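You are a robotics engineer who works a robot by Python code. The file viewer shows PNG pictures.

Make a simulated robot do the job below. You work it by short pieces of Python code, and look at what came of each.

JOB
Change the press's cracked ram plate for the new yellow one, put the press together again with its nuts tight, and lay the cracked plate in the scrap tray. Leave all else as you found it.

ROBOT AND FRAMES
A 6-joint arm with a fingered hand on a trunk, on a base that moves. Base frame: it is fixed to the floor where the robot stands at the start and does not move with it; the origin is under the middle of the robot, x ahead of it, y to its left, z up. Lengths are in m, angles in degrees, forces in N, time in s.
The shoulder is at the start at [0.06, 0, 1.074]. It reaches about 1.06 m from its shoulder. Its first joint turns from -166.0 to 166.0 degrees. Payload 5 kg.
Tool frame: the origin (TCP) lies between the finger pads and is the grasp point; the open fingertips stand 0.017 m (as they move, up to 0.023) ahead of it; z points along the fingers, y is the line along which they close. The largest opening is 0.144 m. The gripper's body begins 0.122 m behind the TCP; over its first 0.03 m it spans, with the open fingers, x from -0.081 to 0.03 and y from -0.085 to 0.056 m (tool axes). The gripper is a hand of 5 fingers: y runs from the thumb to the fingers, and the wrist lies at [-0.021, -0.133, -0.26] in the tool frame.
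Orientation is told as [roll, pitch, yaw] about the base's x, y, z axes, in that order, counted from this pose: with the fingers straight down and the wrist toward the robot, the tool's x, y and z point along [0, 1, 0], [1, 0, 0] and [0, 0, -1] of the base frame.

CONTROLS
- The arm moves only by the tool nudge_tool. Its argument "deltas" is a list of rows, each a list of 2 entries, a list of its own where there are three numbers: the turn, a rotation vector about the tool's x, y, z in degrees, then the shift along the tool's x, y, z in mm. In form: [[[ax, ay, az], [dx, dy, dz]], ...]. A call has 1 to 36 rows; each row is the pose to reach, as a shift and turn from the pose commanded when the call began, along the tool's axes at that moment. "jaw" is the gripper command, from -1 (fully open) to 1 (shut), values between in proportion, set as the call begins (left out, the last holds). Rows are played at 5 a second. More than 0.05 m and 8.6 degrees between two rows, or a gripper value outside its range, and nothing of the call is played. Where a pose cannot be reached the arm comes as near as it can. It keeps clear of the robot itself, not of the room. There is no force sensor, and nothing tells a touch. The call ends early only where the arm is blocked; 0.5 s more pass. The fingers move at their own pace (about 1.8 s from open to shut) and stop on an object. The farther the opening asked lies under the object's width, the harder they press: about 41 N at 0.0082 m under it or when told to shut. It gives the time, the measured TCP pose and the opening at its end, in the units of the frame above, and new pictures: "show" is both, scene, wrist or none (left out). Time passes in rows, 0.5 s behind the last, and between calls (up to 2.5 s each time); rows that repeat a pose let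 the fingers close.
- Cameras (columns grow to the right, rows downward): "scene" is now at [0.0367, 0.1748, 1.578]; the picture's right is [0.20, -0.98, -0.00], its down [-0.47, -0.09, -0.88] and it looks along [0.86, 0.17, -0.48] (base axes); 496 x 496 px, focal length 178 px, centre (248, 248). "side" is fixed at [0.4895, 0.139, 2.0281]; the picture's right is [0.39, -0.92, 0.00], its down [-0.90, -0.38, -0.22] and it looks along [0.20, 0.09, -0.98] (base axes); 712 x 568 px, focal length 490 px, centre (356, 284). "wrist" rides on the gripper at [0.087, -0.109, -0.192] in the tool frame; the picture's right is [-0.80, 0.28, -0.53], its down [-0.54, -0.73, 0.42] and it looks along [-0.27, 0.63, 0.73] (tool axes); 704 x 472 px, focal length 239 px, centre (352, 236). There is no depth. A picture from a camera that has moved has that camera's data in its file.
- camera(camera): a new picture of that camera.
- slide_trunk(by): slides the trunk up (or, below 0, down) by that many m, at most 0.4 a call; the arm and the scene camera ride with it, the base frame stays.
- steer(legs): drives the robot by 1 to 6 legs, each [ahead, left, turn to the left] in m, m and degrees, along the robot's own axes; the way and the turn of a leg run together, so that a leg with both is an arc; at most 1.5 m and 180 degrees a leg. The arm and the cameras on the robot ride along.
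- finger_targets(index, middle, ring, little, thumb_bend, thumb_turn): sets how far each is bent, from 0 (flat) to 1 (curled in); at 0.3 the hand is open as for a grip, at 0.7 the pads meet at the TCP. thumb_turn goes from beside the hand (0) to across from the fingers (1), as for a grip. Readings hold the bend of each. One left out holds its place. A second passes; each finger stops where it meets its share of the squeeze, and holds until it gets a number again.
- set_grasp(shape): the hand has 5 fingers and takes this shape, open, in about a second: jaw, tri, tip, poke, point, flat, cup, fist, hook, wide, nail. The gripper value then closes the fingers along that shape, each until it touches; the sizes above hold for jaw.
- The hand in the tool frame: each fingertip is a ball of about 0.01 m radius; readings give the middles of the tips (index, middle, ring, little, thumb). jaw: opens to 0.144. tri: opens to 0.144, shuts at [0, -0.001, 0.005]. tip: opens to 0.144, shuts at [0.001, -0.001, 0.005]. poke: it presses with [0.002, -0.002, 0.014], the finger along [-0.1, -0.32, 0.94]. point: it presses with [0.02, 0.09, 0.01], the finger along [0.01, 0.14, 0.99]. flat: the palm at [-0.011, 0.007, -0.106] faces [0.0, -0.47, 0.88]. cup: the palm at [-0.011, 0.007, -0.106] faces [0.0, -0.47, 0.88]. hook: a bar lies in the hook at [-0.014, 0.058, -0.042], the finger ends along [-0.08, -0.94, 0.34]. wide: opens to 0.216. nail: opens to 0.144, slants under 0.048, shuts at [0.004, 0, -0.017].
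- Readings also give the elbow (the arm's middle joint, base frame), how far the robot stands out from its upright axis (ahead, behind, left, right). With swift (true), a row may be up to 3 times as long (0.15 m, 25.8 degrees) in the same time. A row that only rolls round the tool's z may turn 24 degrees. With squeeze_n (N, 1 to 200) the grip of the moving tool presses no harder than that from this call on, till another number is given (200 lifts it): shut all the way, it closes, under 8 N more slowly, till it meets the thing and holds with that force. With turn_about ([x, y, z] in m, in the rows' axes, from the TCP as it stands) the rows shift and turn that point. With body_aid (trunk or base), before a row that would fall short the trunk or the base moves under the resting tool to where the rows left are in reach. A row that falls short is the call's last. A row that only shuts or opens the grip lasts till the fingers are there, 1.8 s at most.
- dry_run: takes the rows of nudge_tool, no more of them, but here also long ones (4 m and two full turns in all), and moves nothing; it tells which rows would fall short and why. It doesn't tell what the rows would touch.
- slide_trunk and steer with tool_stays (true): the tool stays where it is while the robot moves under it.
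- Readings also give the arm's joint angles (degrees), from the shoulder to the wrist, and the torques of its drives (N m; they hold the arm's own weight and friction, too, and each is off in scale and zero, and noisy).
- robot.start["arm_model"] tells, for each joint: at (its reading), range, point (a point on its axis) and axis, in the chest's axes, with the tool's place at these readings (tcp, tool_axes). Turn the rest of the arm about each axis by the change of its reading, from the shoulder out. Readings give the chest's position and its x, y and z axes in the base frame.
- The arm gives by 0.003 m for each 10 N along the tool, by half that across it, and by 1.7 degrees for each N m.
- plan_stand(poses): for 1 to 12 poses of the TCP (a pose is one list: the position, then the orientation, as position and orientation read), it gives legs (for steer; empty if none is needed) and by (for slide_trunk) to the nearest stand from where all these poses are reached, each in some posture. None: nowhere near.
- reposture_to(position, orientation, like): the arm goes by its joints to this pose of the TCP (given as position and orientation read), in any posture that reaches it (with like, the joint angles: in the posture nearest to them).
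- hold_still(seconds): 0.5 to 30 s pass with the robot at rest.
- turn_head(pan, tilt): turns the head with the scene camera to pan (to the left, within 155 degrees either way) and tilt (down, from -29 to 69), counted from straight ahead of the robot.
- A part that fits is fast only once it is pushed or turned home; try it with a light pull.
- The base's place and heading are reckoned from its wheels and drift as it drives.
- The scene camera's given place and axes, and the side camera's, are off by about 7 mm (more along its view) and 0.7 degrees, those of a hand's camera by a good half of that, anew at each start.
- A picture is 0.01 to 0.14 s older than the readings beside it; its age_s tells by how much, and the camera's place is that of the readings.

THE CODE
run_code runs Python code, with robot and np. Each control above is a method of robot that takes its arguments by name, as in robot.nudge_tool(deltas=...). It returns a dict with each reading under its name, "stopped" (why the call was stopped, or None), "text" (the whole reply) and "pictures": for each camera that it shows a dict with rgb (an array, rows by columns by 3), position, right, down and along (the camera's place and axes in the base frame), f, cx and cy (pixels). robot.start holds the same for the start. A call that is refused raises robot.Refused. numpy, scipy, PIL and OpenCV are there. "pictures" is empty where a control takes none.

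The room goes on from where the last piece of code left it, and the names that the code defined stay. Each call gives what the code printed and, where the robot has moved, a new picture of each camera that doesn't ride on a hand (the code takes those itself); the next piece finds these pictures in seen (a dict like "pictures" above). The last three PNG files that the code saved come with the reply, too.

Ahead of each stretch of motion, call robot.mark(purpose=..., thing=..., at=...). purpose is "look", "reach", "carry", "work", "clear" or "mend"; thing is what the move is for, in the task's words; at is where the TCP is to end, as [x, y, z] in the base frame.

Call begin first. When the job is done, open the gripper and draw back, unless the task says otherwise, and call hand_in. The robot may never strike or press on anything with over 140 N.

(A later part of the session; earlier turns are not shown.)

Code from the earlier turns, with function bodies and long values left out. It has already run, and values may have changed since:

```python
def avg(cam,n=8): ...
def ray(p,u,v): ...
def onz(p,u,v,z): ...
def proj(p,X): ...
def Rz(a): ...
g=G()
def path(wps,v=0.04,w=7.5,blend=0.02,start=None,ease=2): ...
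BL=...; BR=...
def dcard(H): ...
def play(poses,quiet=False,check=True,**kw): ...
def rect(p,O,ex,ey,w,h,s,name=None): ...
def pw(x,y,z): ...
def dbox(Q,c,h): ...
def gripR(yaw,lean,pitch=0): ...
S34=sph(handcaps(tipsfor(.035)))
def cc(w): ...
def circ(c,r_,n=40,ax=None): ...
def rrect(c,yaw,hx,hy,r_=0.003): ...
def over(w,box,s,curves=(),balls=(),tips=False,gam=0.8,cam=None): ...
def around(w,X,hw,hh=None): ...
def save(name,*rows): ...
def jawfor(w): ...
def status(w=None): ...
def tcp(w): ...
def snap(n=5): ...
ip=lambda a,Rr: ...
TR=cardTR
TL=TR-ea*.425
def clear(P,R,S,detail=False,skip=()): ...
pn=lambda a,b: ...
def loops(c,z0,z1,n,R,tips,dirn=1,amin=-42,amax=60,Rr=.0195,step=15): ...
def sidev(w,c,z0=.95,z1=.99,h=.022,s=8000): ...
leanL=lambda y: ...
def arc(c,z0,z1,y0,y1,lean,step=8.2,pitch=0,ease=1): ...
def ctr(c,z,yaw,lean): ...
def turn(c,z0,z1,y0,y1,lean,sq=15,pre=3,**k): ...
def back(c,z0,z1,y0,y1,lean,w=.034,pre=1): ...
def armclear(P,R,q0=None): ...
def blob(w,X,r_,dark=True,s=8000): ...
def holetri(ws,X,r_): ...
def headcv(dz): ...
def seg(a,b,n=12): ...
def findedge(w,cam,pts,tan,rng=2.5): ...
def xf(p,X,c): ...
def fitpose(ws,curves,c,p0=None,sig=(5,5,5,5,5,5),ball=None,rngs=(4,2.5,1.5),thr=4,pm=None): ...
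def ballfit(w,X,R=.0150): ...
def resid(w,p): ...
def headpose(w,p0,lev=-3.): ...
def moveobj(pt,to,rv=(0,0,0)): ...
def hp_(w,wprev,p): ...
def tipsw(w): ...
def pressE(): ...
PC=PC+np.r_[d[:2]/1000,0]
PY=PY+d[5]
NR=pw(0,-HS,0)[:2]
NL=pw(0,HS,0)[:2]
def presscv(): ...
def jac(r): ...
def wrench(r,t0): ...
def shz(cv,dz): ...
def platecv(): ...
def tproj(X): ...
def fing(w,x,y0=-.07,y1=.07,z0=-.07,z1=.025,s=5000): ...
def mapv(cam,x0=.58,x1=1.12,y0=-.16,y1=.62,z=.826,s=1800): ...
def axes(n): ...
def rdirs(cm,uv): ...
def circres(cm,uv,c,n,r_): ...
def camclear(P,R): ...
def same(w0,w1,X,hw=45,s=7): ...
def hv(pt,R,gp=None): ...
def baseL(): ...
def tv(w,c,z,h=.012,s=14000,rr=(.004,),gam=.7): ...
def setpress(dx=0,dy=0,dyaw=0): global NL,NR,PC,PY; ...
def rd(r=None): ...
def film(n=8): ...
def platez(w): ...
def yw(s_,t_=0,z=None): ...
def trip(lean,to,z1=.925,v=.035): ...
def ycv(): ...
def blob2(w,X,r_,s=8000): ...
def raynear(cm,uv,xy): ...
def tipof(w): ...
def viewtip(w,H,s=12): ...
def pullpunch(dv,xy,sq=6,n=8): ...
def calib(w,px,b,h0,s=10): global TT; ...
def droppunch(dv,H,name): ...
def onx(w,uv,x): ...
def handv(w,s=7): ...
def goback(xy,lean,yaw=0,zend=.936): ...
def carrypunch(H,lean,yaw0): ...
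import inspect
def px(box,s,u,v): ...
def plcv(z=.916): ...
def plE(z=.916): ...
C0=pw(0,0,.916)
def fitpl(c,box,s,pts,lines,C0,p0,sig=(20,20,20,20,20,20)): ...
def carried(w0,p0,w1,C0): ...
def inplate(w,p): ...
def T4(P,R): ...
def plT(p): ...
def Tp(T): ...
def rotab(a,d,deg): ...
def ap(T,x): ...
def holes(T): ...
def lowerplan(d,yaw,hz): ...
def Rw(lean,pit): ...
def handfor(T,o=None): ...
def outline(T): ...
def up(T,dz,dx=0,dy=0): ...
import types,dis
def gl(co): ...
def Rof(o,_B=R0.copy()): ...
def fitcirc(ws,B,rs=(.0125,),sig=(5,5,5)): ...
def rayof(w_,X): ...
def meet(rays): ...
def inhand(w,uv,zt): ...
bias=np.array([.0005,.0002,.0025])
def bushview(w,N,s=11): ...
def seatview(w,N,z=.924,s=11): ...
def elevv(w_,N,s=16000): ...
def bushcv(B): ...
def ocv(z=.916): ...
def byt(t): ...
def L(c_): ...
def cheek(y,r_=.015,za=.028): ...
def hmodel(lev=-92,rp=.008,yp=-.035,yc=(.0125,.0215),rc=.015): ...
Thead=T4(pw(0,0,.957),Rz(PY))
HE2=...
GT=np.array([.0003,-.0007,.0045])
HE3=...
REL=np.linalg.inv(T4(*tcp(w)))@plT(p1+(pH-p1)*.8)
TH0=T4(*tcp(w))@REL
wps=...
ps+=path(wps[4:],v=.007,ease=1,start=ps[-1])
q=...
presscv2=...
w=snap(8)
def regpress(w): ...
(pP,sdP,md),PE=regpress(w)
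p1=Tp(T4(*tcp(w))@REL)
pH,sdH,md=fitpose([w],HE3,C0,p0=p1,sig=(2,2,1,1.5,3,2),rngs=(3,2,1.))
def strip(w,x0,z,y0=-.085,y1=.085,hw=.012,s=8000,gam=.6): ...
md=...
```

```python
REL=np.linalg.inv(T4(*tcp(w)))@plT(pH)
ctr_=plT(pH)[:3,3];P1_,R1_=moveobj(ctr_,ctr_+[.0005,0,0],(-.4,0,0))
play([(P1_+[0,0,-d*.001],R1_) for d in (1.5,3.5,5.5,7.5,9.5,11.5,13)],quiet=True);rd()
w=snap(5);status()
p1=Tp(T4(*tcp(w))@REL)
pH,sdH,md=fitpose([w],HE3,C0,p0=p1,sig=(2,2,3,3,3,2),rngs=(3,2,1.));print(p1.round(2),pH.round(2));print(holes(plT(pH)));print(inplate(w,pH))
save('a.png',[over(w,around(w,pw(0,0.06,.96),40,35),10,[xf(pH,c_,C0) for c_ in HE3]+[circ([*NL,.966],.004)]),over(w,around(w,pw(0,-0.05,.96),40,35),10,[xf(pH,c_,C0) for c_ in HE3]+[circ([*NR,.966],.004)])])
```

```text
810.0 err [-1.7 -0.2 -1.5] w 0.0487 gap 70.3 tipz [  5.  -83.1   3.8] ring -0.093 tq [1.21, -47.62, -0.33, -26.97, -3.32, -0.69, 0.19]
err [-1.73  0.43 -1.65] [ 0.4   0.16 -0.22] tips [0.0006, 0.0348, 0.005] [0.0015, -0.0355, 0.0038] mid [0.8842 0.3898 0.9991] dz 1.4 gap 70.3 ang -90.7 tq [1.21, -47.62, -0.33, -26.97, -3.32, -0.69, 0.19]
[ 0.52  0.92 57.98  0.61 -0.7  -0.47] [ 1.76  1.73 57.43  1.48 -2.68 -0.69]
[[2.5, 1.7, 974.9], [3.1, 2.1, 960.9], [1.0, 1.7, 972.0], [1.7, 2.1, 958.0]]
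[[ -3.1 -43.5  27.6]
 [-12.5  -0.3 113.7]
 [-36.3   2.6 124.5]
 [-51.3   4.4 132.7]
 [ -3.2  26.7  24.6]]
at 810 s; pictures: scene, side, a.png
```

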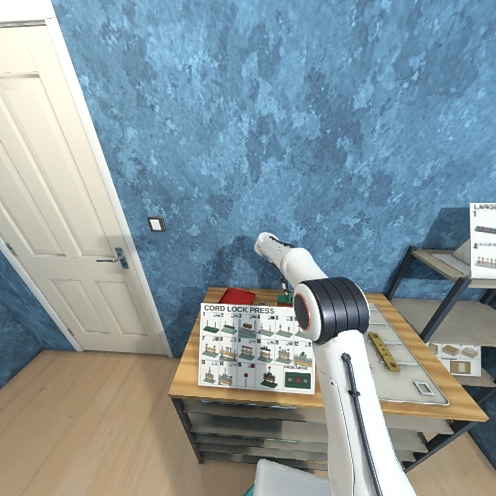

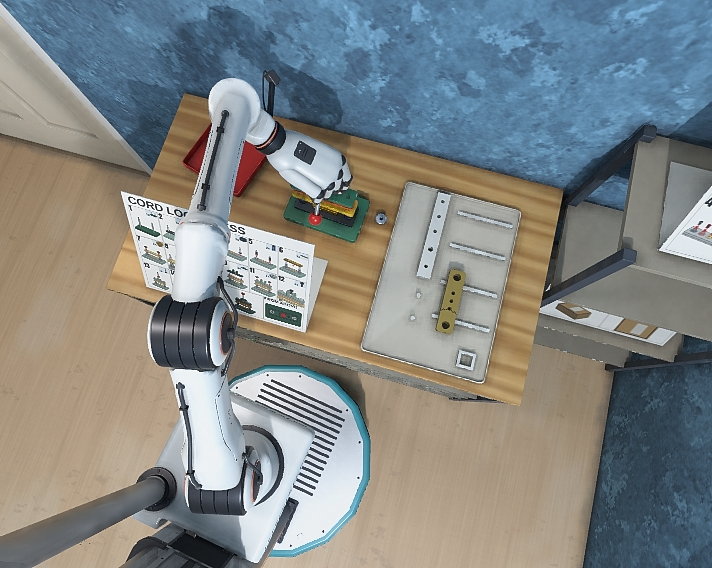

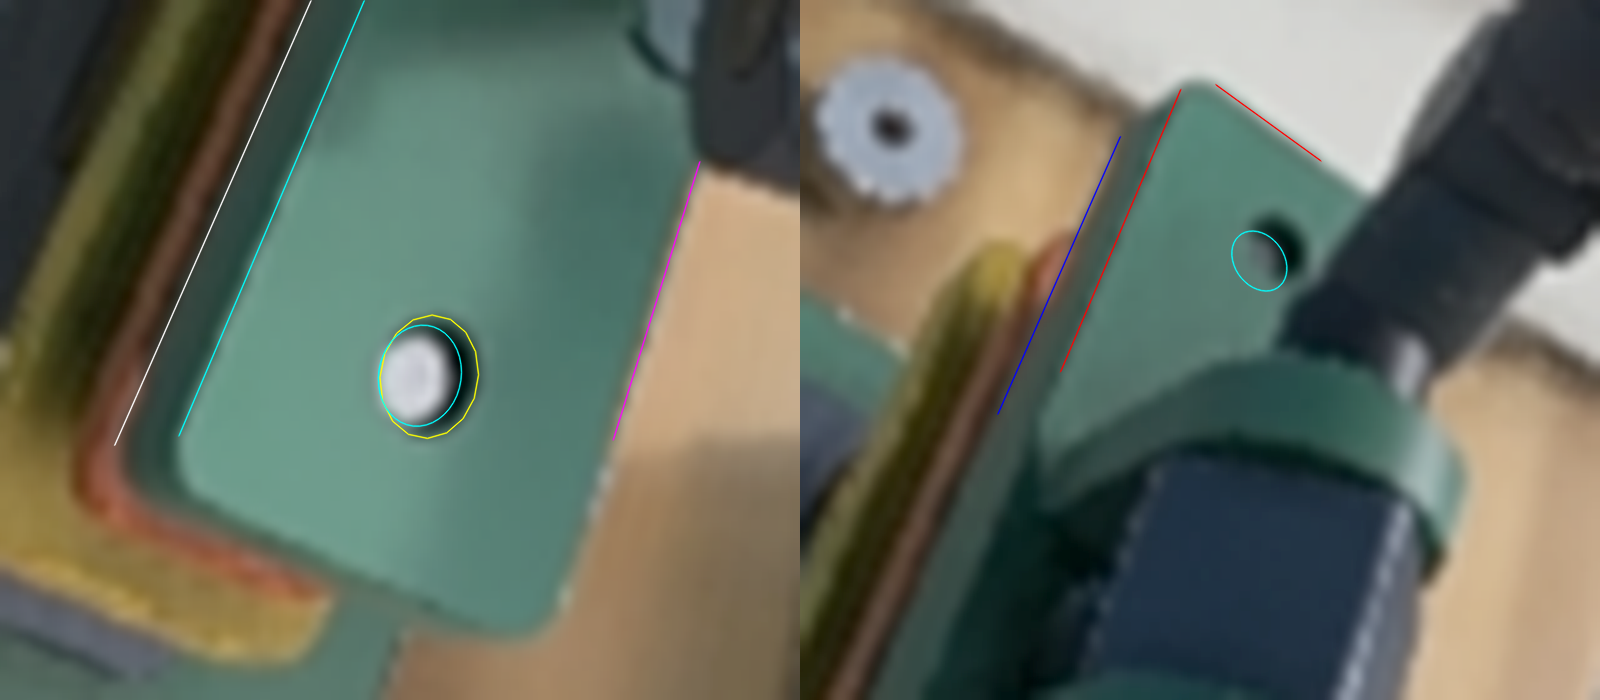

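```python
P0=g.P+[.0008,.0006,0]
play([(P0+[0,0,-d*.001],g.R) for d in (1.5,4,7,10,12.5,13.8)],quiet=True);rd()
w=snap(4);status()
p1=Tp(T4(*tcp(w))@REL)
pH,sdH,md=fitpose([w],HE3,C0,p0=p1,sig=(2,2,3,3,3,2),rngs=(3,2,1.));print(p1.round(2),pH.round(2));print(holes(plT(pH)));print(inplate(w,pH))
save('a.png',[over(w,around(w,pw(0,0.06,.96),40,35),10,[xf(pH,c_,C0) for c_ in HE3]+[circ([*NL,.966],.004)]),over(w,around(w,pw(0,-0.05,.96),40,35),10,[xf(pH,c_,C0) for c_ in HE3]+[circ([*NR,.966],.004)])])
```

```text
811.8 err [-3.1 -0.7  0.9] w 0.0487 gap 70.3 tipz [  5.  -83.1   3.8] ring -0.093 tq [1.62, -39.67, -0.81, -21.64, -2.42, -0.61, 0.05]
err [-1.78 -0.78  0.59] [ 0.08  0.14 -0.19] tips [0.0006, 0.0348, 0.005] [0.0015, -0.0355, 0.0038] mid [0.8849 0.3891 0.9876] dz 1.8 gap 70.3 ang -90.7 tq [1.62, -39.67, -0.81, -21.64, -2.42, -0.61, 0.05]
[ 1.28  0.15 46.38  0.29 -0.72 -0.44] [ 3.08  1.73 48.36  3.74 -4.21 -1.27]
[[4.3, 1.7, 968.2], [5.4, 2.6, 954.3], [1.8, 1.8, 960.5], [2.9, 2.7, 946.6]]
[[ -2.6 -43.2  27.1]
 [-10.    3.6 111.5]
 [-33.6   6.7 122.8]
 [-48.3   8.7 131.4]
 [ -3.6  26.8  21. ]]
at 813 s; pictures: scene, side, a.png
```

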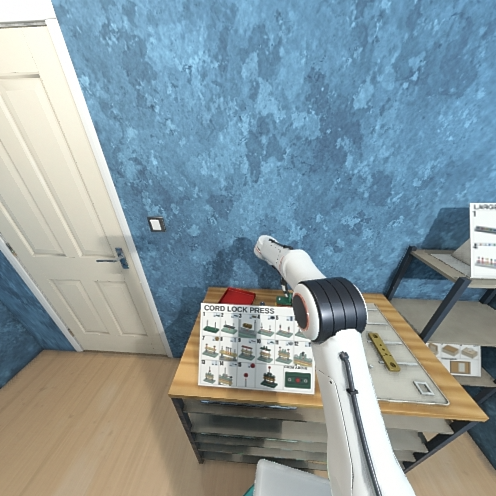

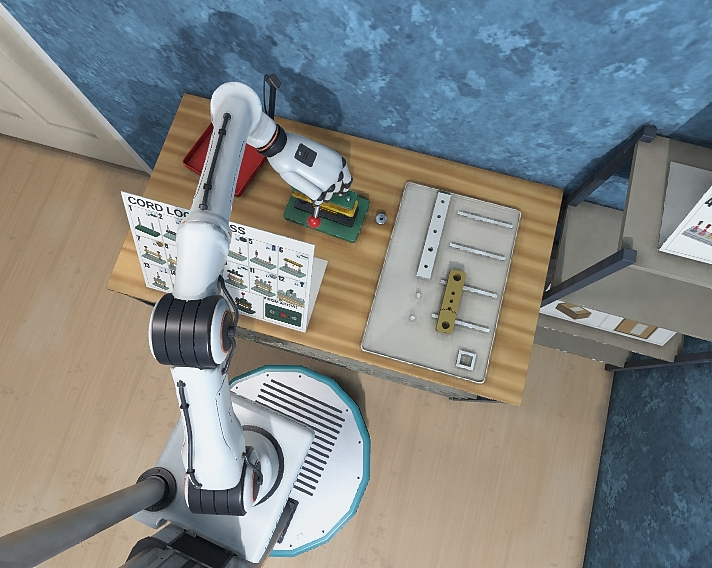

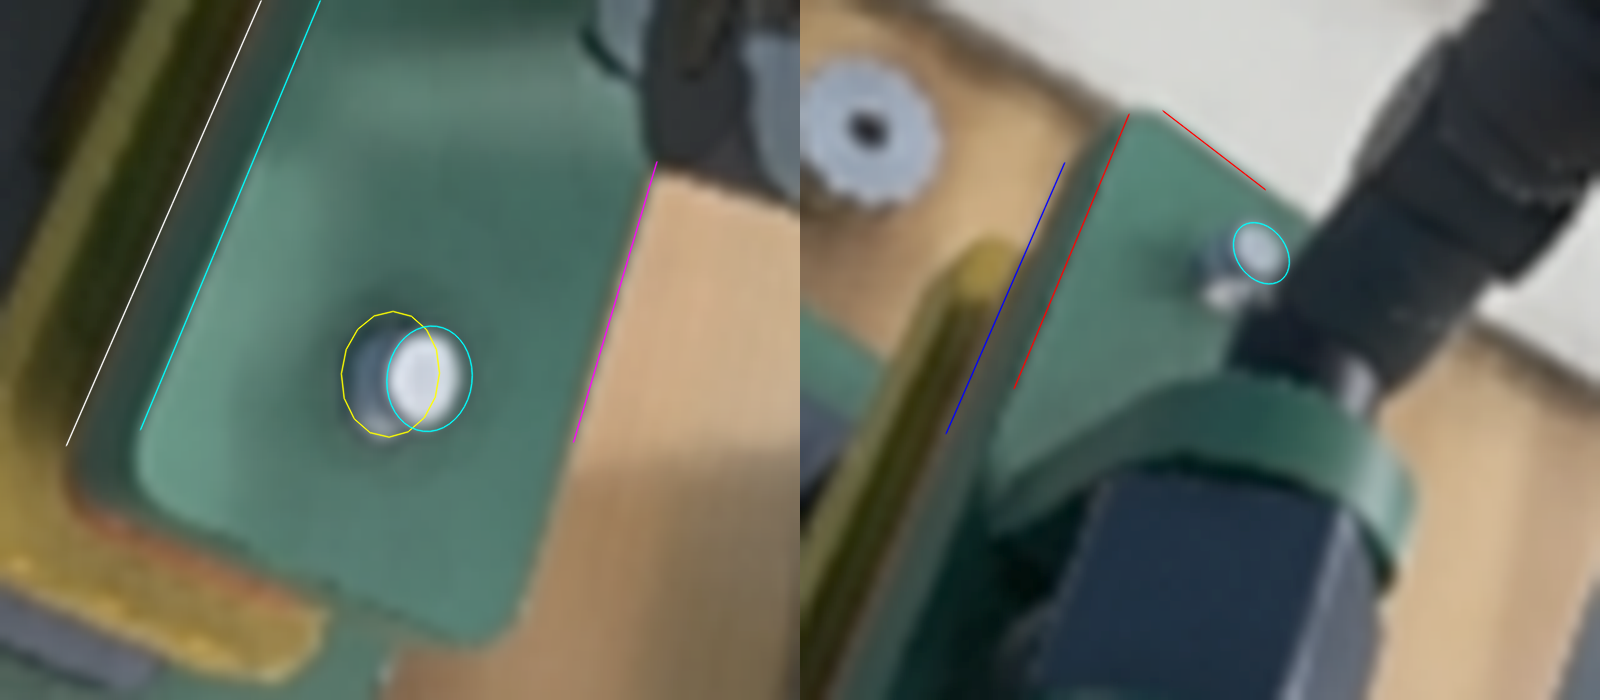

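```python
robot.mark(purpose='clear',thing='press head',at=[*g.P[:2],1.04])
P0=g.P.copy()
play([(P0+[0,0,-.002],g.R),(P0+[0,0,-.001],g.R),(P0+[0,0,.001],g.R)]+path([(P0+[0,0,.045],g.R)],v=.018,ease=1,start=(P0+[0,0,.001],g.R)),jaw=jawfor(.074),quiet=True);rd()
w=snap(8);status()
HE4=HE2[:4]+HE3[4:6]+[L(seg([.015,-.078,0],[-.015,-.078,0],10))]
pH,sdH,md=fitpose([w],HE4,C0,p0=[.5,.5,41,0,0,0],sig=(.5,.5,3,2,2,.5),rngs=(3,2,1.));print(pH.round(2),sdH.round(2))
save('a.png',over(w,around(w,pw(0,0,.96),100,100),5.5,[xf(np.array([0,0,41,0,0,0.]),c_,C0) for c_ in hmodel(-138,.0085,-.038)]+[circ([*N_,.966],.004) for N_ in(NL,NR)],tips=True))
```

```text
815.9 err [-1.6 -0.3 -1.2] w 0.0742 gap 96.2 tipz [  5.9 -67.    4.5] ring -0.0787 tq [0.97, -38.59, -0.46, -22.41, -2.08, -0.74, 0.06]
err [-1.66 -0.61 -1.13] [ 0.11 -0.   -0.18] tips [0.0002, 0.0475, 0.0059] [0.0015, -0.0487, 0.0045] mid [0.8848 0.3895 1.03  ] dz 2.6 gap 96.2 ang -90.7 tq [0.97, -38.59, -0.46, -22.41, -2.08, -0.74, 0.06]
[ 1.    0.6  45.08  1.83 -3.08 -0.4 ] [0.3  0.48 1.   0.74 0.86 0.26]
at 816 s; pictures: scene, side, a.png
```

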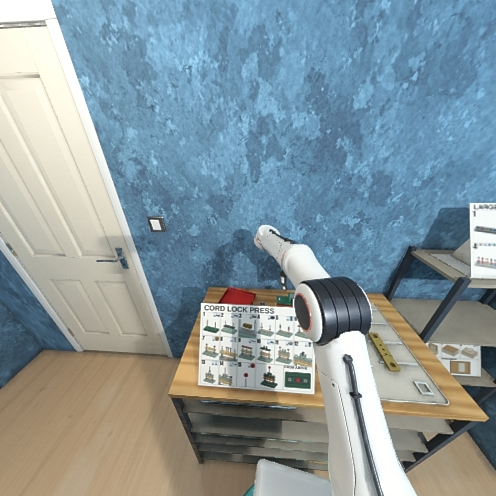

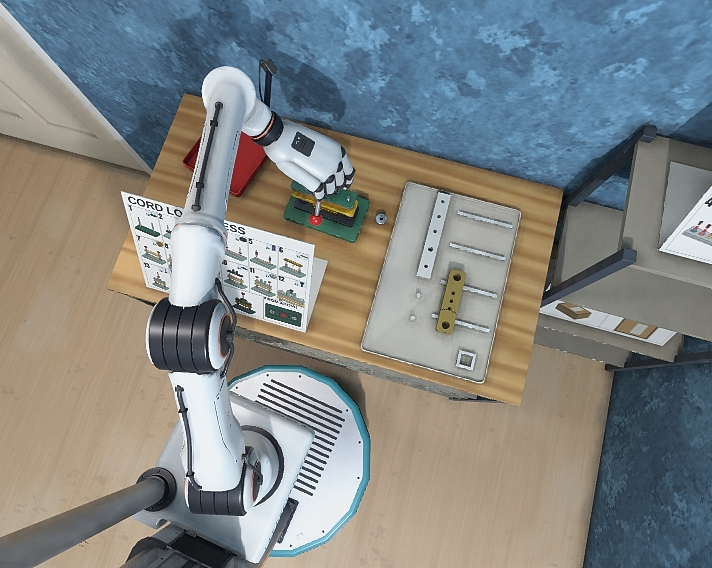

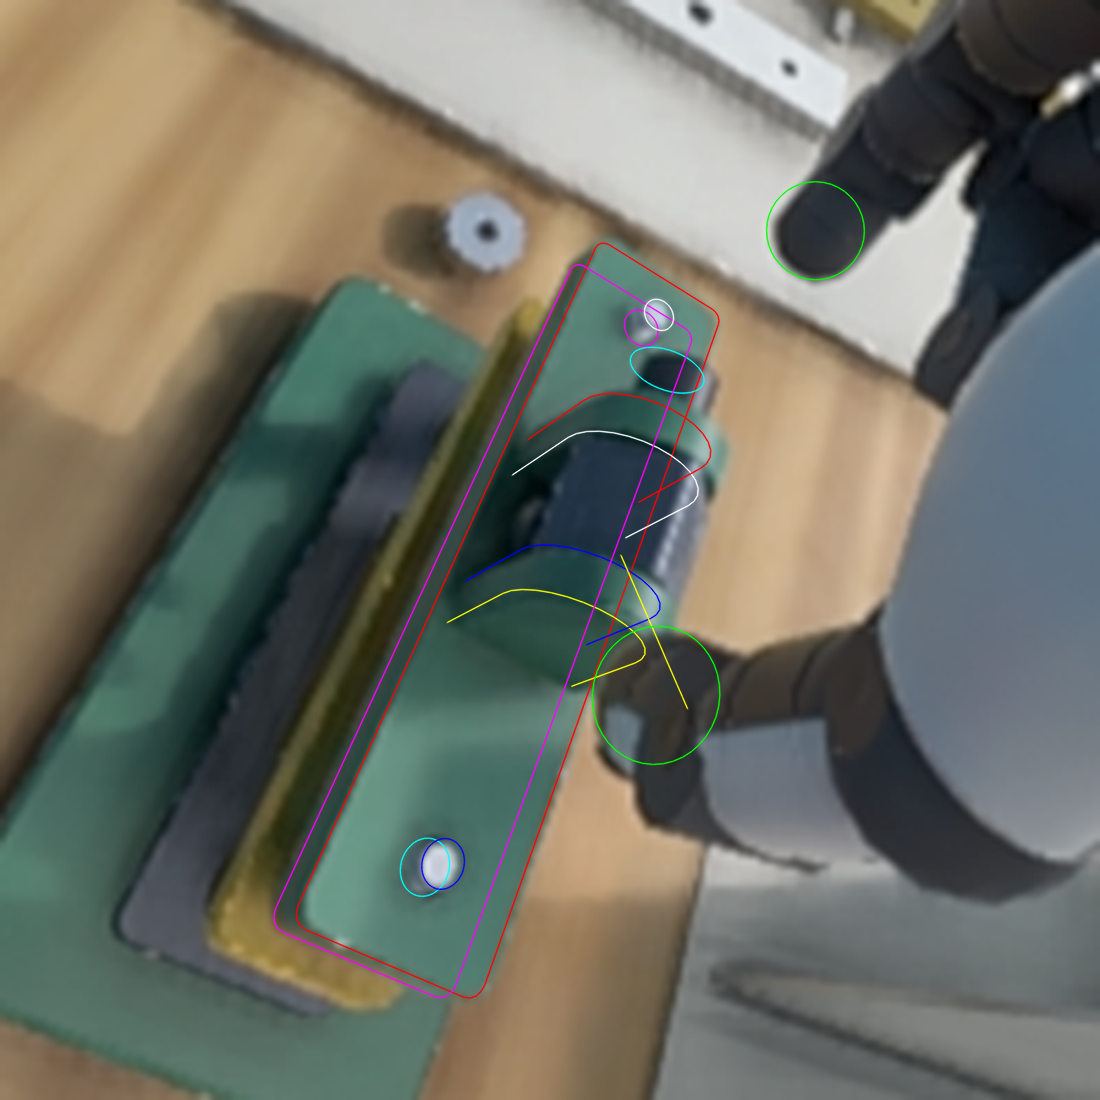

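```python
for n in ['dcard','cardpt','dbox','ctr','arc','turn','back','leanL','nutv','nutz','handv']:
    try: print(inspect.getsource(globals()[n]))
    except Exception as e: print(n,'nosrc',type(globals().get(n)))
print('TL',TL,'TR',TR,'BL',BL,'BR',BR)
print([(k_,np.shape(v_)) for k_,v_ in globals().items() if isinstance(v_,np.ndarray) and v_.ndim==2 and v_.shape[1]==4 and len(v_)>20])
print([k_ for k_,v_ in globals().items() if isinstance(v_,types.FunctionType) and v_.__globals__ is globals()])
```

```text
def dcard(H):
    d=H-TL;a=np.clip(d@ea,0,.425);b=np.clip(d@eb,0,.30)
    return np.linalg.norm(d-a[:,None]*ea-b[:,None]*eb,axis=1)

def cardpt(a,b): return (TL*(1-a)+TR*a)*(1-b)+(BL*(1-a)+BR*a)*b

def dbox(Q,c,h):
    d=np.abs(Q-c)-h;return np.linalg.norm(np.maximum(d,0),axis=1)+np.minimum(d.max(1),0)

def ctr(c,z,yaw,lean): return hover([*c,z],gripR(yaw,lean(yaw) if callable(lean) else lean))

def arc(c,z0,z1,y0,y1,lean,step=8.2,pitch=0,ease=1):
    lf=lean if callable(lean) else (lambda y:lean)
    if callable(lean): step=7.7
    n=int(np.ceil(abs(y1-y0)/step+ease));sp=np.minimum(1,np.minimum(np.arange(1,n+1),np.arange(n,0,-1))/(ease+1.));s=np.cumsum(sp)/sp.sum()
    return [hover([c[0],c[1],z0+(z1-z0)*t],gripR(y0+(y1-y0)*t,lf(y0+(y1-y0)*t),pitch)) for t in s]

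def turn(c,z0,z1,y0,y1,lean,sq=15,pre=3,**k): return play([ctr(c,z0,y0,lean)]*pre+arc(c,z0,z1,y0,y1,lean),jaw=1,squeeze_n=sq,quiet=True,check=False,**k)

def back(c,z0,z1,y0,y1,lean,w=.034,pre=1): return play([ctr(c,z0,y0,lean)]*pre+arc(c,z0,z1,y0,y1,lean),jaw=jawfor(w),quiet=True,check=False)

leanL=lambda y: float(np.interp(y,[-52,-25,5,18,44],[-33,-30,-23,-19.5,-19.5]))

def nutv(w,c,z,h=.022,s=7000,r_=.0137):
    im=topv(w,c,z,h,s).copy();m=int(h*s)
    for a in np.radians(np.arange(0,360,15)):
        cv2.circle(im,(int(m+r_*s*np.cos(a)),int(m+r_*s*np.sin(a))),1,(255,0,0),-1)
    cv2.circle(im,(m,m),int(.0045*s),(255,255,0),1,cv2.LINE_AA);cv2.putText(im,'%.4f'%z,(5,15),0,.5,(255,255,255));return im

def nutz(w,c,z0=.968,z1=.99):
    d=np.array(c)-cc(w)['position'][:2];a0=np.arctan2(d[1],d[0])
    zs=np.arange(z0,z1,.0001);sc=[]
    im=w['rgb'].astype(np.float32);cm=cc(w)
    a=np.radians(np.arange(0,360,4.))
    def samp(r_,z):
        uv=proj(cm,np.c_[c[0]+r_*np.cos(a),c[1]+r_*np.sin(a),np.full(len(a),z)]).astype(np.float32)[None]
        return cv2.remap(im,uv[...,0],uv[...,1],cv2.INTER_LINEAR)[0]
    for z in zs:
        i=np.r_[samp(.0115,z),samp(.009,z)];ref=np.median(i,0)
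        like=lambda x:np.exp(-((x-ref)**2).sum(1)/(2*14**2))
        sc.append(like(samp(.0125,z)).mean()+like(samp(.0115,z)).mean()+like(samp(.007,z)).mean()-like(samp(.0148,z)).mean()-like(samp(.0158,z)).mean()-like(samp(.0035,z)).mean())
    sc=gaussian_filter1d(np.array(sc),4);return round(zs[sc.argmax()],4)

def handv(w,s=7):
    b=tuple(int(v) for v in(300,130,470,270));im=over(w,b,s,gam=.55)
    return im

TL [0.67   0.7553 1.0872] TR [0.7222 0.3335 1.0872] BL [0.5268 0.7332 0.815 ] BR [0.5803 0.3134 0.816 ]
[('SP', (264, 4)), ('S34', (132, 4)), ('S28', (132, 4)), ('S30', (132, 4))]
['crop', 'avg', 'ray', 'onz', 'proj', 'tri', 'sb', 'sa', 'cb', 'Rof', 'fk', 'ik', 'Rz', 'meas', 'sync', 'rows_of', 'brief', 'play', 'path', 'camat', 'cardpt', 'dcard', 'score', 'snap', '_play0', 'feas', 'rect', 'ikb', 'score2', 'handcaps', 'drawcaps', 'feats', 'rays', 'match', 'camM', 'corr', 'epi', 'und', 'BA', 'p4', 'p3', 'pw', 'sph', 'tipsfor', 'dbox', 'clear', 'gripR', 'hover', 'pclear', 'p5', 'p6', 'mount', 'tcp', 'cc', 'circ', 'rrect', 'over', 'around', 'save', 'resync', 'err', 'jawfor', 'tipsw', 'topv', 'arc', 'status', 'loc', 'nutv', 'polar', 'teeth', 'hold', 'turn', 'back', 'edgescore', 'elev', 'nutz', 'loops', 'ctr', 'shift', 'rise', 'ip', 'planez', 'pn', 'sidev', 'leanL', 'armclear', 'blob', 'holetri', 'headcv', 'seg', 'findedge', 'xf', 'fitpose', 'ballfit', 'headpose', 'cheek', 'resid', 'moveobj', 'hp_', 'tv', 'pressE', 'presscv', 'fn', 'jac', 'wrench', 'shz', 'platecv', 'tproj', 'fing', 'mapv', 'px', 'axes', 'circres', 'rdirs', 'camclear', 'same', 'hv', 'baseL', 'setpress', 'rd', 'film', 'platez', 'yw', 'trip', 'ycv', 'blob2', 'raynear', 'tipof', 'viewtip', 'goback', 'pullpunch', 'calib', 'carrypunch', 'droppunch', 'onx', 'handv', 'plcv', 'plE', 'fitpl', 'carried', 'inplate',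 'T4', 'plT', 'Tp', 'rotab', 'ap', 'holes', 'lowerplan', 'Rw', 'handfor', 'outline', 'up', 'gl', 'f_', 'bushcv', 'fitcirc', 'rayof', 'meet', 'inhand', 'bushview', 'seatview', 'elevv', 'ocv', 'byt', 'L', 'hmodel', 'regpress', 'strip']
at 816 s; pictures: none, as the robot has not moved
```

```python
sd=avg('side',6);sc=avg('scene',4)
save('a.png',over(w,(0,0,704,472),2,[seg(TL,TR,30)]))
save('b.png',[over(sd,(270,170,370,340),5,[]),over(byt(739.0),(0,100,400,472),2.2,[])])
print(onz(sd,327,261,.823),onz(sd,314,243,1.087))
print(S34[::6].round(3).tolist())
```

```text
[0.7667 0.3373 0.823 ] [0.73  0.333 1.087]
[[0.012, 0.04, -0.1, 0.012], [0.009, 0.056, -0.064, 0.011], [0.005, 0.051, -0.025, 0.01], [-0.014, 0.04, -0.098, 0.012], [-0.014, 0.042, -0.046, 0.011], [-0.014, 0.012, -0.043, 0.01], [-0.038, 0.036, -0.101, 0.012], [-0.038, 0.038, -0.049, 0.011], [-0.038, 0.008, -0.046, 0.01], [-0.06, 0.027, -0.108, 0.012], [-0.06, 0.029, -0.056, 0.011], [-0.06, -0.001, -0.053, 0.01], [0.01, 0.032, -0.108, 0.02], [-0.015, 0.032, -0.108, 0.02], [-0.04, 0.032, -0.108, 0.02], [-0.062, 0.024, -0.116, 0.02], [0.006, -0.045, -0.125, 0.022], [0.005, -0.055, -0.07, 0.013], [0.0, -0.048, -0.026, 0.011], [-0.021, -0.06, -0.165, 0.035], [-0.021, -0.105, -0.223, 0.05], [0.095, -0.115, -0.2, 0.018]]
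at 816 s; pictures: a.png, b.png
```

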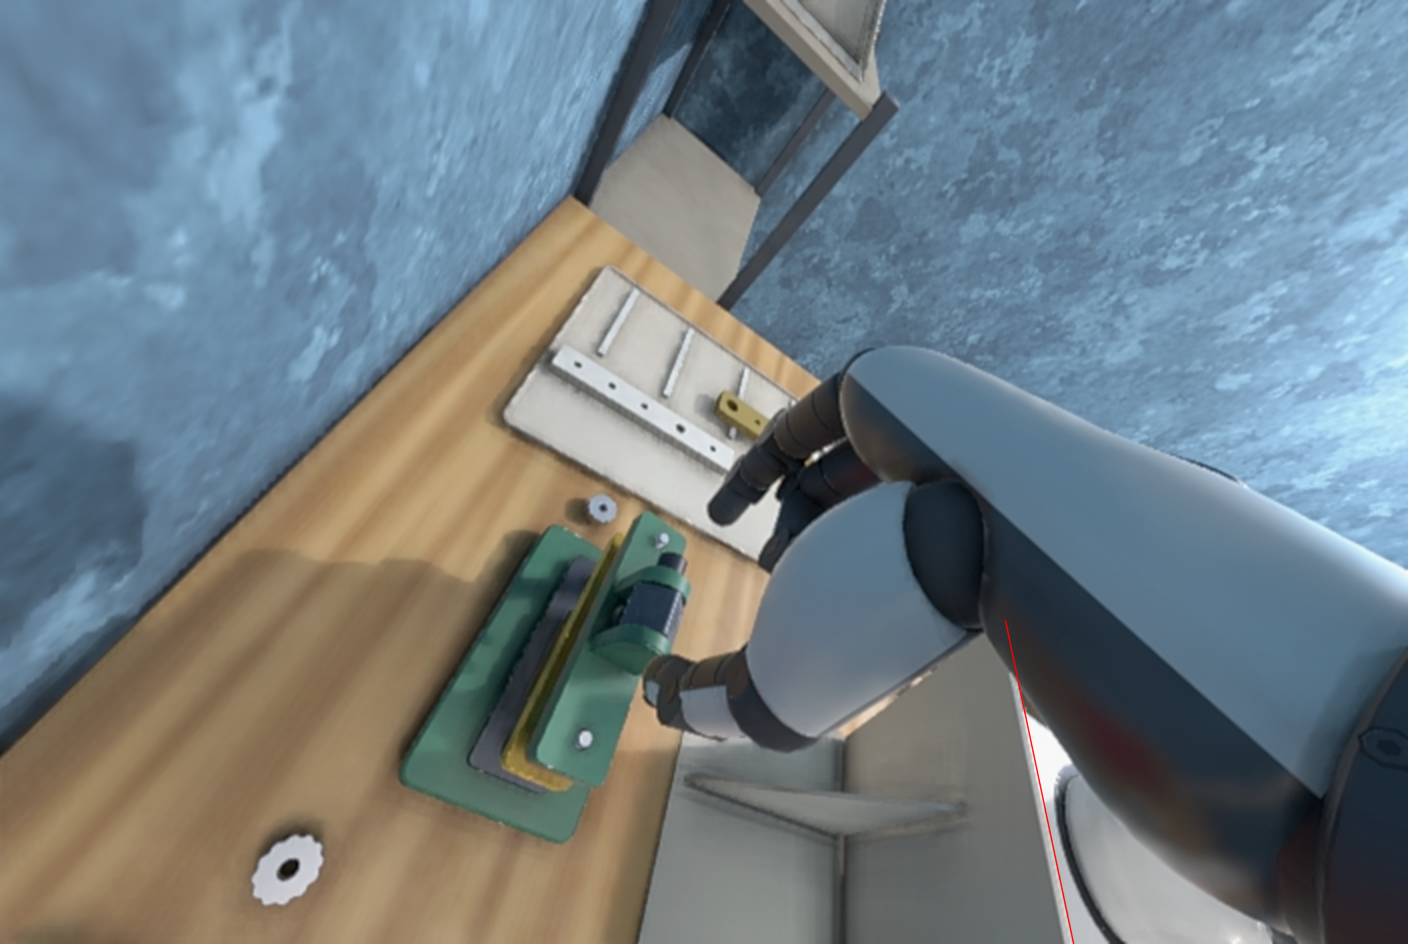

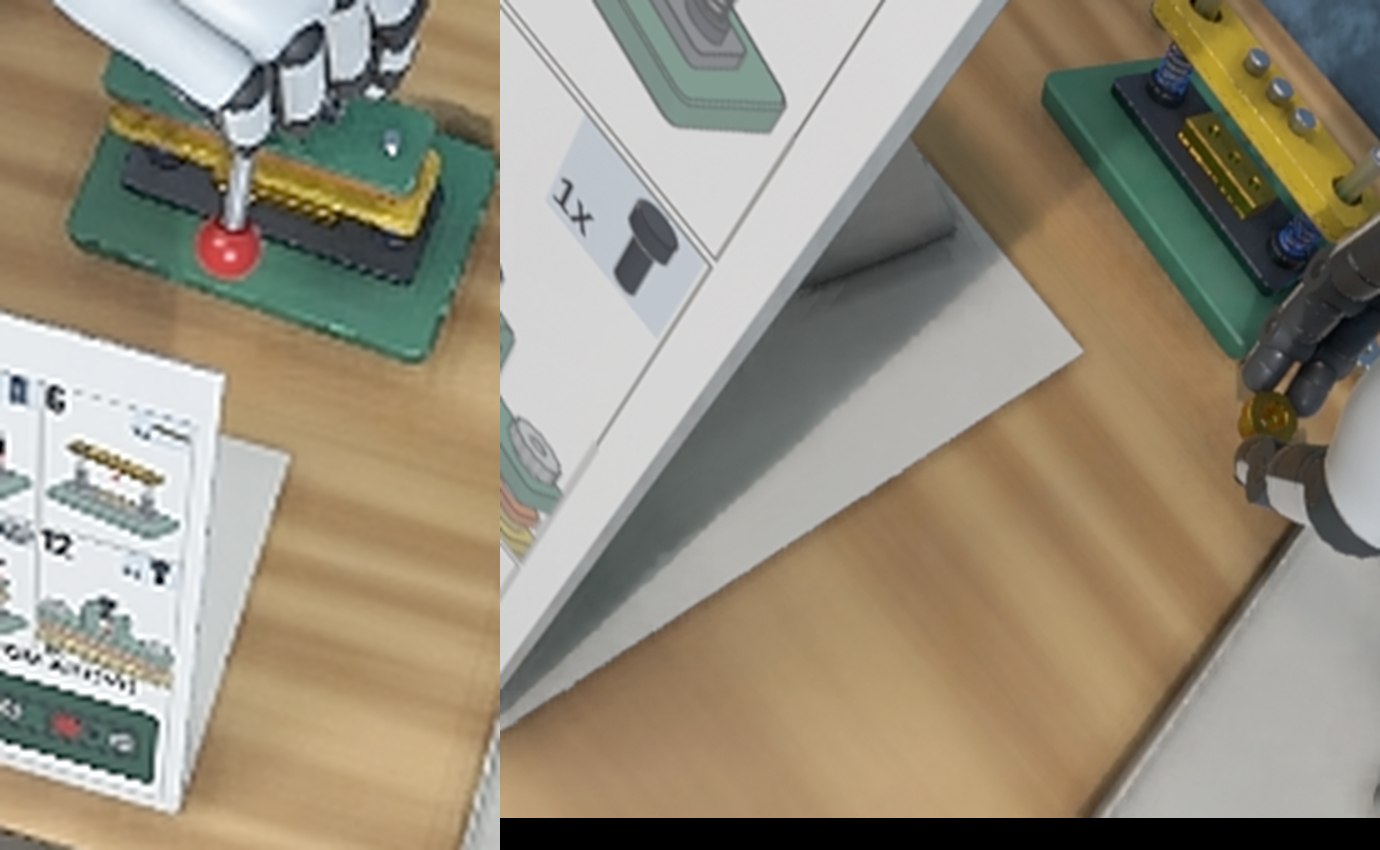

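```python
def knob(th,h=0): return pw(.0927*np.sin(np.radians(th)),0,.985+h+.0927*np.cos(np.radians(th)))
bx=(270,170,370,340);du=np.array(px(bx,5,392,140))-proj(sd,[*NR,.966]);print(du)
for th in (-125,-130,-134,-138,-142): print(th,(proj(sd,knob(th,.004))+du-np.array(px(bx,5,228,247))).round(1))
def presscl(P_,R_,S_,th,det=True):
    H_=P_+S_[:,:3]@R_.T;Q=(H_-PC)@Rz(PY);r_=S_[:,3]
    D_={'head':dbox(Q,[0,0,.952],[.019,.078,.009]),'cheek':dbox(Q,[0,0,.982],[.018,.023,.024]),'pin':dbox(Q,[0,-.03,.988],[.009,.008,.01]),'ram':dbox(Q,[0,0,.918],[.02,.08,.016]),'card':dcard(H_)-.006}
    D_={k_:(v_-r_).min() for k_,v_ in D_.items()};k_=min(D_,key=D_.get);return k_,round(float(D_[k_]),3),round(float(D_['card']),3)
leanK=lambda th: float(np.interp(th,[-138,-90,-45,0],[-8,-18,-12,0]))
for th in (-134,-120,-105,-90,-70,-45,-20,0):
    p_=hv(knob(th,.003),gripR(-90,leanK(th),0),GT);a_,q,e_=armclear(*p_);print(th,presscl(p_[0]-bias,p_[1],S34,th),a_,q.round(),e_)
```

```text
[ 2.2658 -0.0325]
-125 [-2.8  3.7]
-130 [-1.8  2.7]
-134 [-1.   1.8]
-138 [-0.1  0.7]
-142 [ 0.8 -0.5]
-134 ('cheek', 0.016, 0.043) 0.098 [-21.  36.   0.  81. -65. 103.  82.] 0.0
-120 ('card', 0.029, 0.029) 0.111 [-21.  35.   0.  80. -66. 108.  77.] 0.0
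-105 ('card', 0.025, 0.025) 0.128 [-21.  34.   0.  78. -69. 115.  70.] 0.0
-90 ('card', 0.025, 0.025) 0.146 [-21.  35.   0.  73. -73. 123.  61.] 0.0
-70 ('card', 0.022, 0.022) 0.172 [-21.  33.   0.  72. -75. 124.  60.] 0.0
-45 ('card', 0.051, 0.051) 0.199 [-21.  33.   0.  66. -78. 127.  57.] 0.0
-20 ('cheek', 0.059, 0.081) 0.216 [-21.  34.   0.  62. -77. 124.  61.] 0.0
0 ('cheek', 0.064, 0.103) 0.218 [-21.  35.   0.  60. -76. 119.  66.] 0.0
at 816 s; pictures: none, as the robot has not moved
```

```python
leanK=lambda th: float(np.interp(th,[-140,-100,-70,-35,0],[-8,-20,-22,-12,-3]))
K0=knob(-140,.004);Rk=gripR(-90,-8,0)
robot.mark(purpose='reach',thing='lever knob',at=[*K0[:2],K0[2]+.005])
wps=[hv([.845,.395,1.025],gripR(-90,-7,0),GT),hv(K0+[.008,0,.06],Rk,GT),hv(K0+[.003,0,.025],Rk,GT)]
ps=path(wps,v=.02,w=5,blend=.015,ease=2)
print([presscl(p[0]-bias,p[1],S34,0) for p in ps])
play(ps,jaw=jawfor(.05),quiet=True);rd()
w=snap(6);status()
uv,d=ballfit(w,K0,.0155);o_,d_=ray(cc(w),*uv);Kd=o_+d_*d;n_=Rz(PY)[:,1];Kp=o_+d_*((PC-o_)@n_)/(d_@n_)
print('by size',((Kd-PC)@Rz(PY)*1000).round(1),'on plane',((Kp-PC)@Rz(PY)*1000).round(1),((K0-PC)@Rz(PY)*1000).round(1))
save('a.png',over(w,around(w,K0+[.02,0,.02],90,80),6,[xf(np.array([0,0,45,1.8,-3,0.]),c_,C0) for c_ in hmodel(-140,.0085,-.038)],balls=[(K0,.0155)],tips=True))
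```

```text
[('cheek', 0.012, 0.084), ('cheek', 0.012, 0.075), ('cheek', 0.016, 0.062), ('cheek', 0.018, 0.055), ('cheek', 0.021, 0.054), ('cheek', 0.025, 0.049), ('head', 0.023, 0.044), ('cheek', 0.02, 0.043), ('cheek', 0.018, 0.044)]
818.0 err [-1.1 -0.8 -1.7] w 0.0491 gap 72.5 tipz [  6.4 -66.5   3.7] ring -0.0777 tq [0.39, -38.31, -0.99, -19.69, -1.58, -0.17, 0.14]
err [-1.38 -0.58 -2.22] [-0.07 -0.09  0.04] tips [-0.0007, 0.0356, 0.0064] [-0.0004, -0.0369, 0.0037] mid [0.8281 0.3934 0.9428] dz -2.5 gap 72.6 ang -90.5 tq [0.39, -38.31, -0.99, -19.69, -1.58, -0.17, 0.14]
by size [-84.3 -19.1 872.6] on plane [-62.8  -0.  910.3] [-59.6   0.  918. ]
at 818 s; pictures: scene, side, a.png
```

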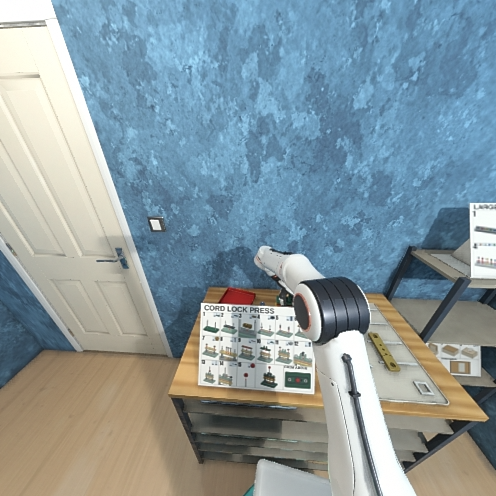

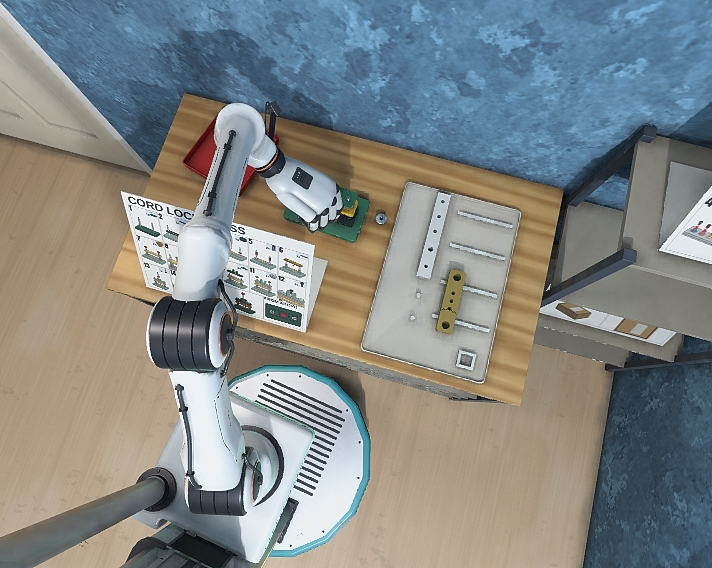

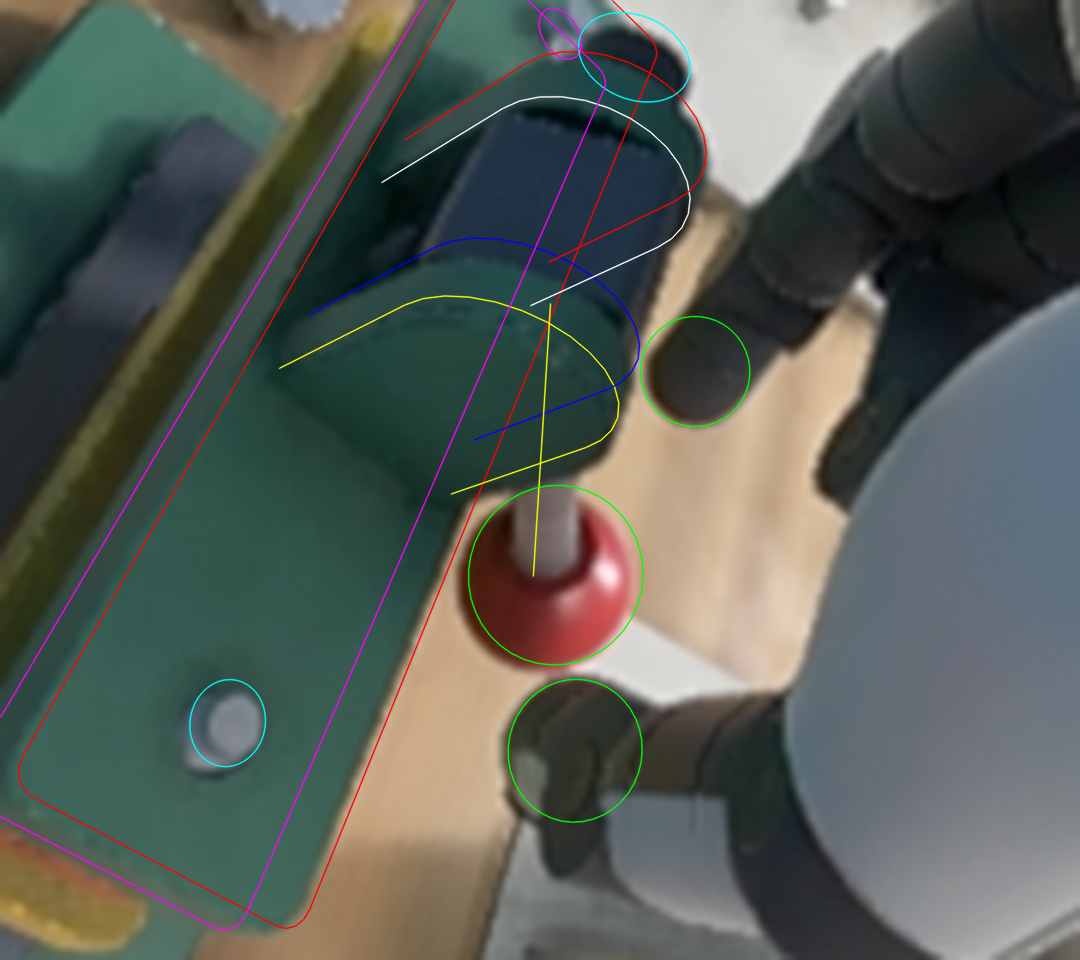

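```python
bx=around(w,K0+[.02,0,.02],90,80);o_,d_=ray(cc(w),*px(bx,6,546,582))
for yy in (0,.001,.002,.003):
    Kp=o_+d_*((pw(0,yy,0)-o_)@n_)/(d_@n_);k_=(Kp-PC)@Rz(PY);print(yy,(k_*1000).round(1),np.hypot(k_[0]+.001,k_[2]-.989).round(4))
K1=o_+d_*((pw(0,.0015,0)-o_)@n_)/(d_@n_)
Rk=gripR(-90,-8,-1.5);t_=tipsw(w).mean(0)
P2=g.P+g.R@GT-Rk@GT+(K1-t_)
play(path([(P2,Rk)],v=.009,ease=1),jaw=jawfor(.044),quiet=True);rd()
w=snap(5);status();print(((tipsw(w)-K1)@Rz(PY)*1000).round(1))
save('a.png',over(w,around(w,K1,55,50),9,[],balls=[(K1,.0155)],tips=True))
```

```text
0 [-61.1  -0.  913.2] 0.0967
0.001 [-59.9   1.  915.2] 0.0945
0.002 [-58.8   2.  917.1] 0.0922
0.003 [-57.7   3.  919.1] 0.09
819.0 err [-1.6 -1.2 -3.5] w 0.0441 gap 65.4 tipz [  5.6 -66.7   4.9] ring -0.0777 tq [1.4, -38.59, -0.7, -20.16, -1.57, -0.02, 0.05]
err [-2.65 -0.9  -3.95] [ 0.04  0.   -0.07] tips [0.0006, 0.0317, 0.0056] [0.0004, -0.0337, 0.0049] mid [0.8267 0.3955 0.9141] dz 1.0 gap 65.4 ang -90.0 tq [1.4, -38.59, -0.7, -20.16, -1.57, -0.02, 0.05]
[[ -0.3 -32.6  -1.6]
 [ -0.3  32.8  -2.6]]
at 819 s; pictures: scene, side, a.png
```

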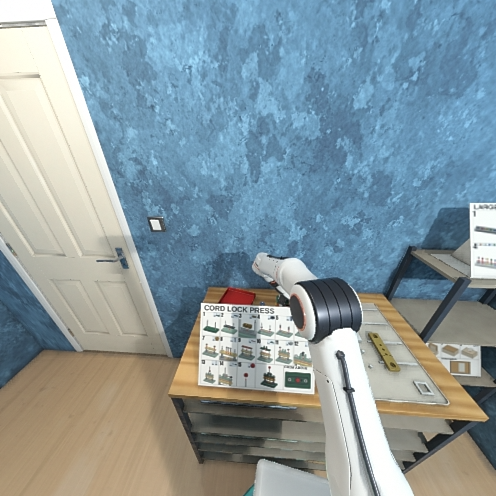

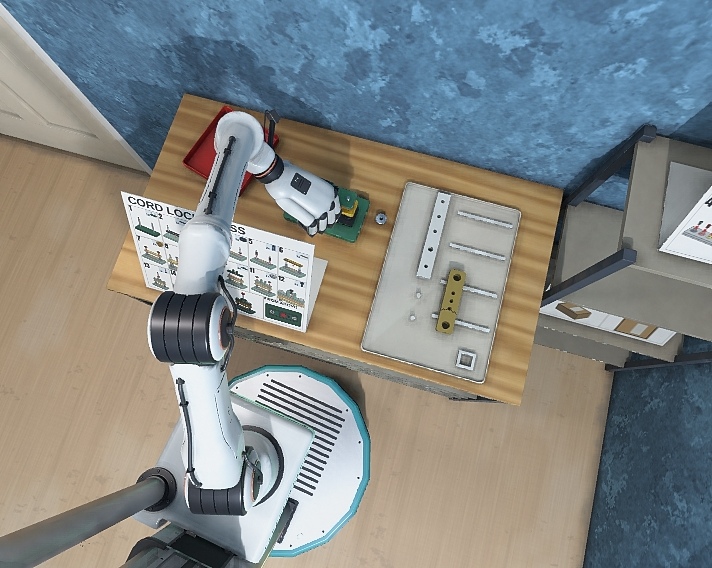

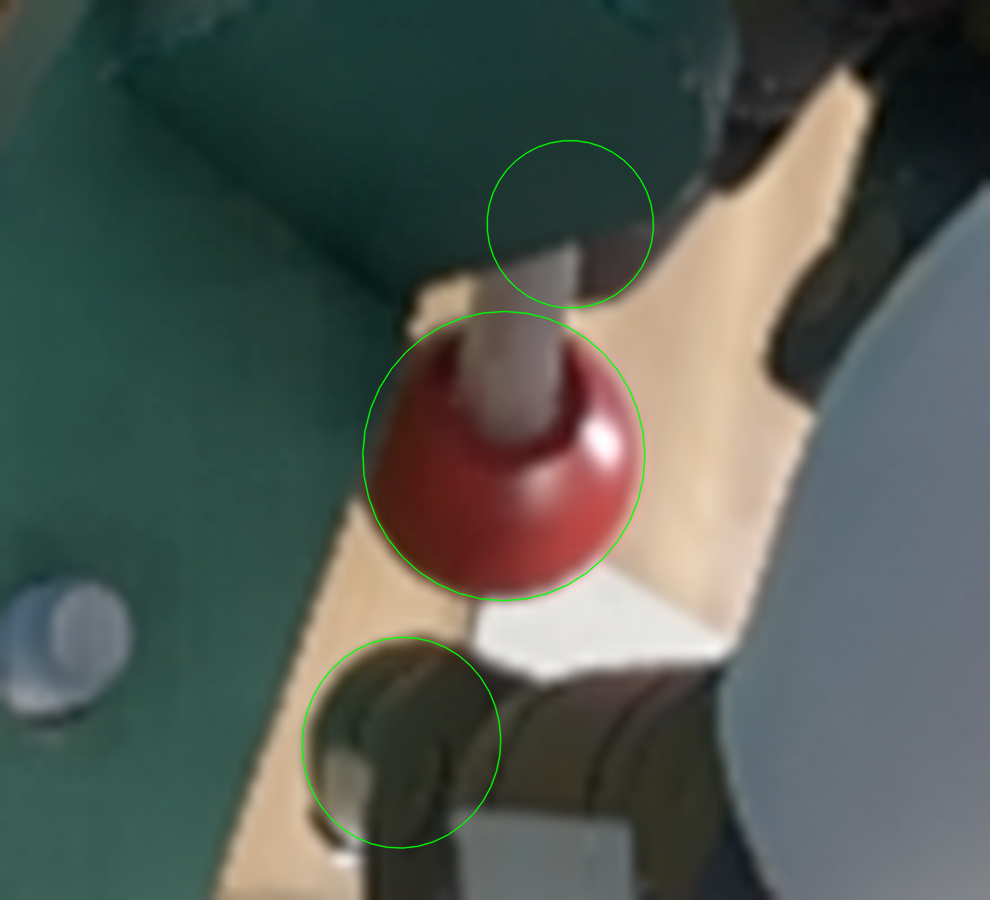

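```python
P0=g.P+[.001,0,.0012]
play([(P0,g.R)]*5,jaw=jawfor(.022),squeeze_n=5.5,quiet=True);rd()
robot.mark(purpose='work',thing='lever',at=[*PC[:2],1.083])
A0=g.P+g.R@GT;k_=(K1-PC)@Rz(PY);th0=np.degrees(np.arctan2(k_[0]+.0005,k_[2]-.989));print(th0)
def kpose(th,dr=0):
    h=float(np.interp(th,[-141,-105,-85,-60,-40,-15,0],[.004,.003,.001,.002,.002,.0005,0]))
    K_=pw((.0927+dr)*np.sin(np.radians(th))-.0005,.0015*np.interp(th,[-141,-60],[1,0]),.985+h+(.0927+dr)*np.cos(np.radians(th)))
    R_=gripR(-90,leanK(th),-1.5);return (A0+(K_-Kref)-R_@GT,R_)
Kref=pw(.0927*np.sin(np.radians(th0))-.0005,.0015,.989+.0927*np.cos(np.radians(th0)))
ps=[kpose(t) for t in (-139,-135,-129,-121,-112,-103,-95,-90,-88)]
print([presscl(p[0]-bias,p[1],S34,0)[1] for p in ps])
play(ps,quiet=True);rd()
w=snap(4);status()
Kn=tipsw(w).mean(0)
save('a.png',over(w,around(w,Kn+[.035,0,0],110,80),5,[xf(np.array([0,.8,41,0,0,0.]),c_,C0) for c_ in hmodel(-88,.0085,-.038)]+[circ([*NL,.966],.004)],balls=[(Kn,.0155)],tips=True))
```

```text
820.5 err [-2.3 -2.4 -2.1] w 0.0261 gap 47.6 tipz [  6.1 -75.8   4. ] ring -0.0875 tq [-0.59, -37.18, -0.13, -20.73, -1.26, 0.02, 0.03]
-141.04212212840395
[0.009, 0.014, 0.02, 0.028, 0.034, 0.037, 0.033, 0.03, 0.029]
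822.7 err [-0.9  0.3 -0.2] w 0.027 gap 46.9 tipz [  6.  -82.2   4.1] ring -0.0908 tq [0.36, -38.48, -0.25, -18.96, -1.39, 0.28, -0.02]
err [-1.48 -0.61 -2.59] [-0.07 -0.02 -0.21] tips [0.0015, 0.0209, 0.006] [0.001, -0.026, 0.0041] mid [0.7952 0.3945 0.9891] dz -0.7 gap 46.9 ang -90.5 tq [0.36, -38.48, -0.25, -18.96, -1.39, 0.28, -0.02]
at 823 s; pictures: scene, side, a.png
```

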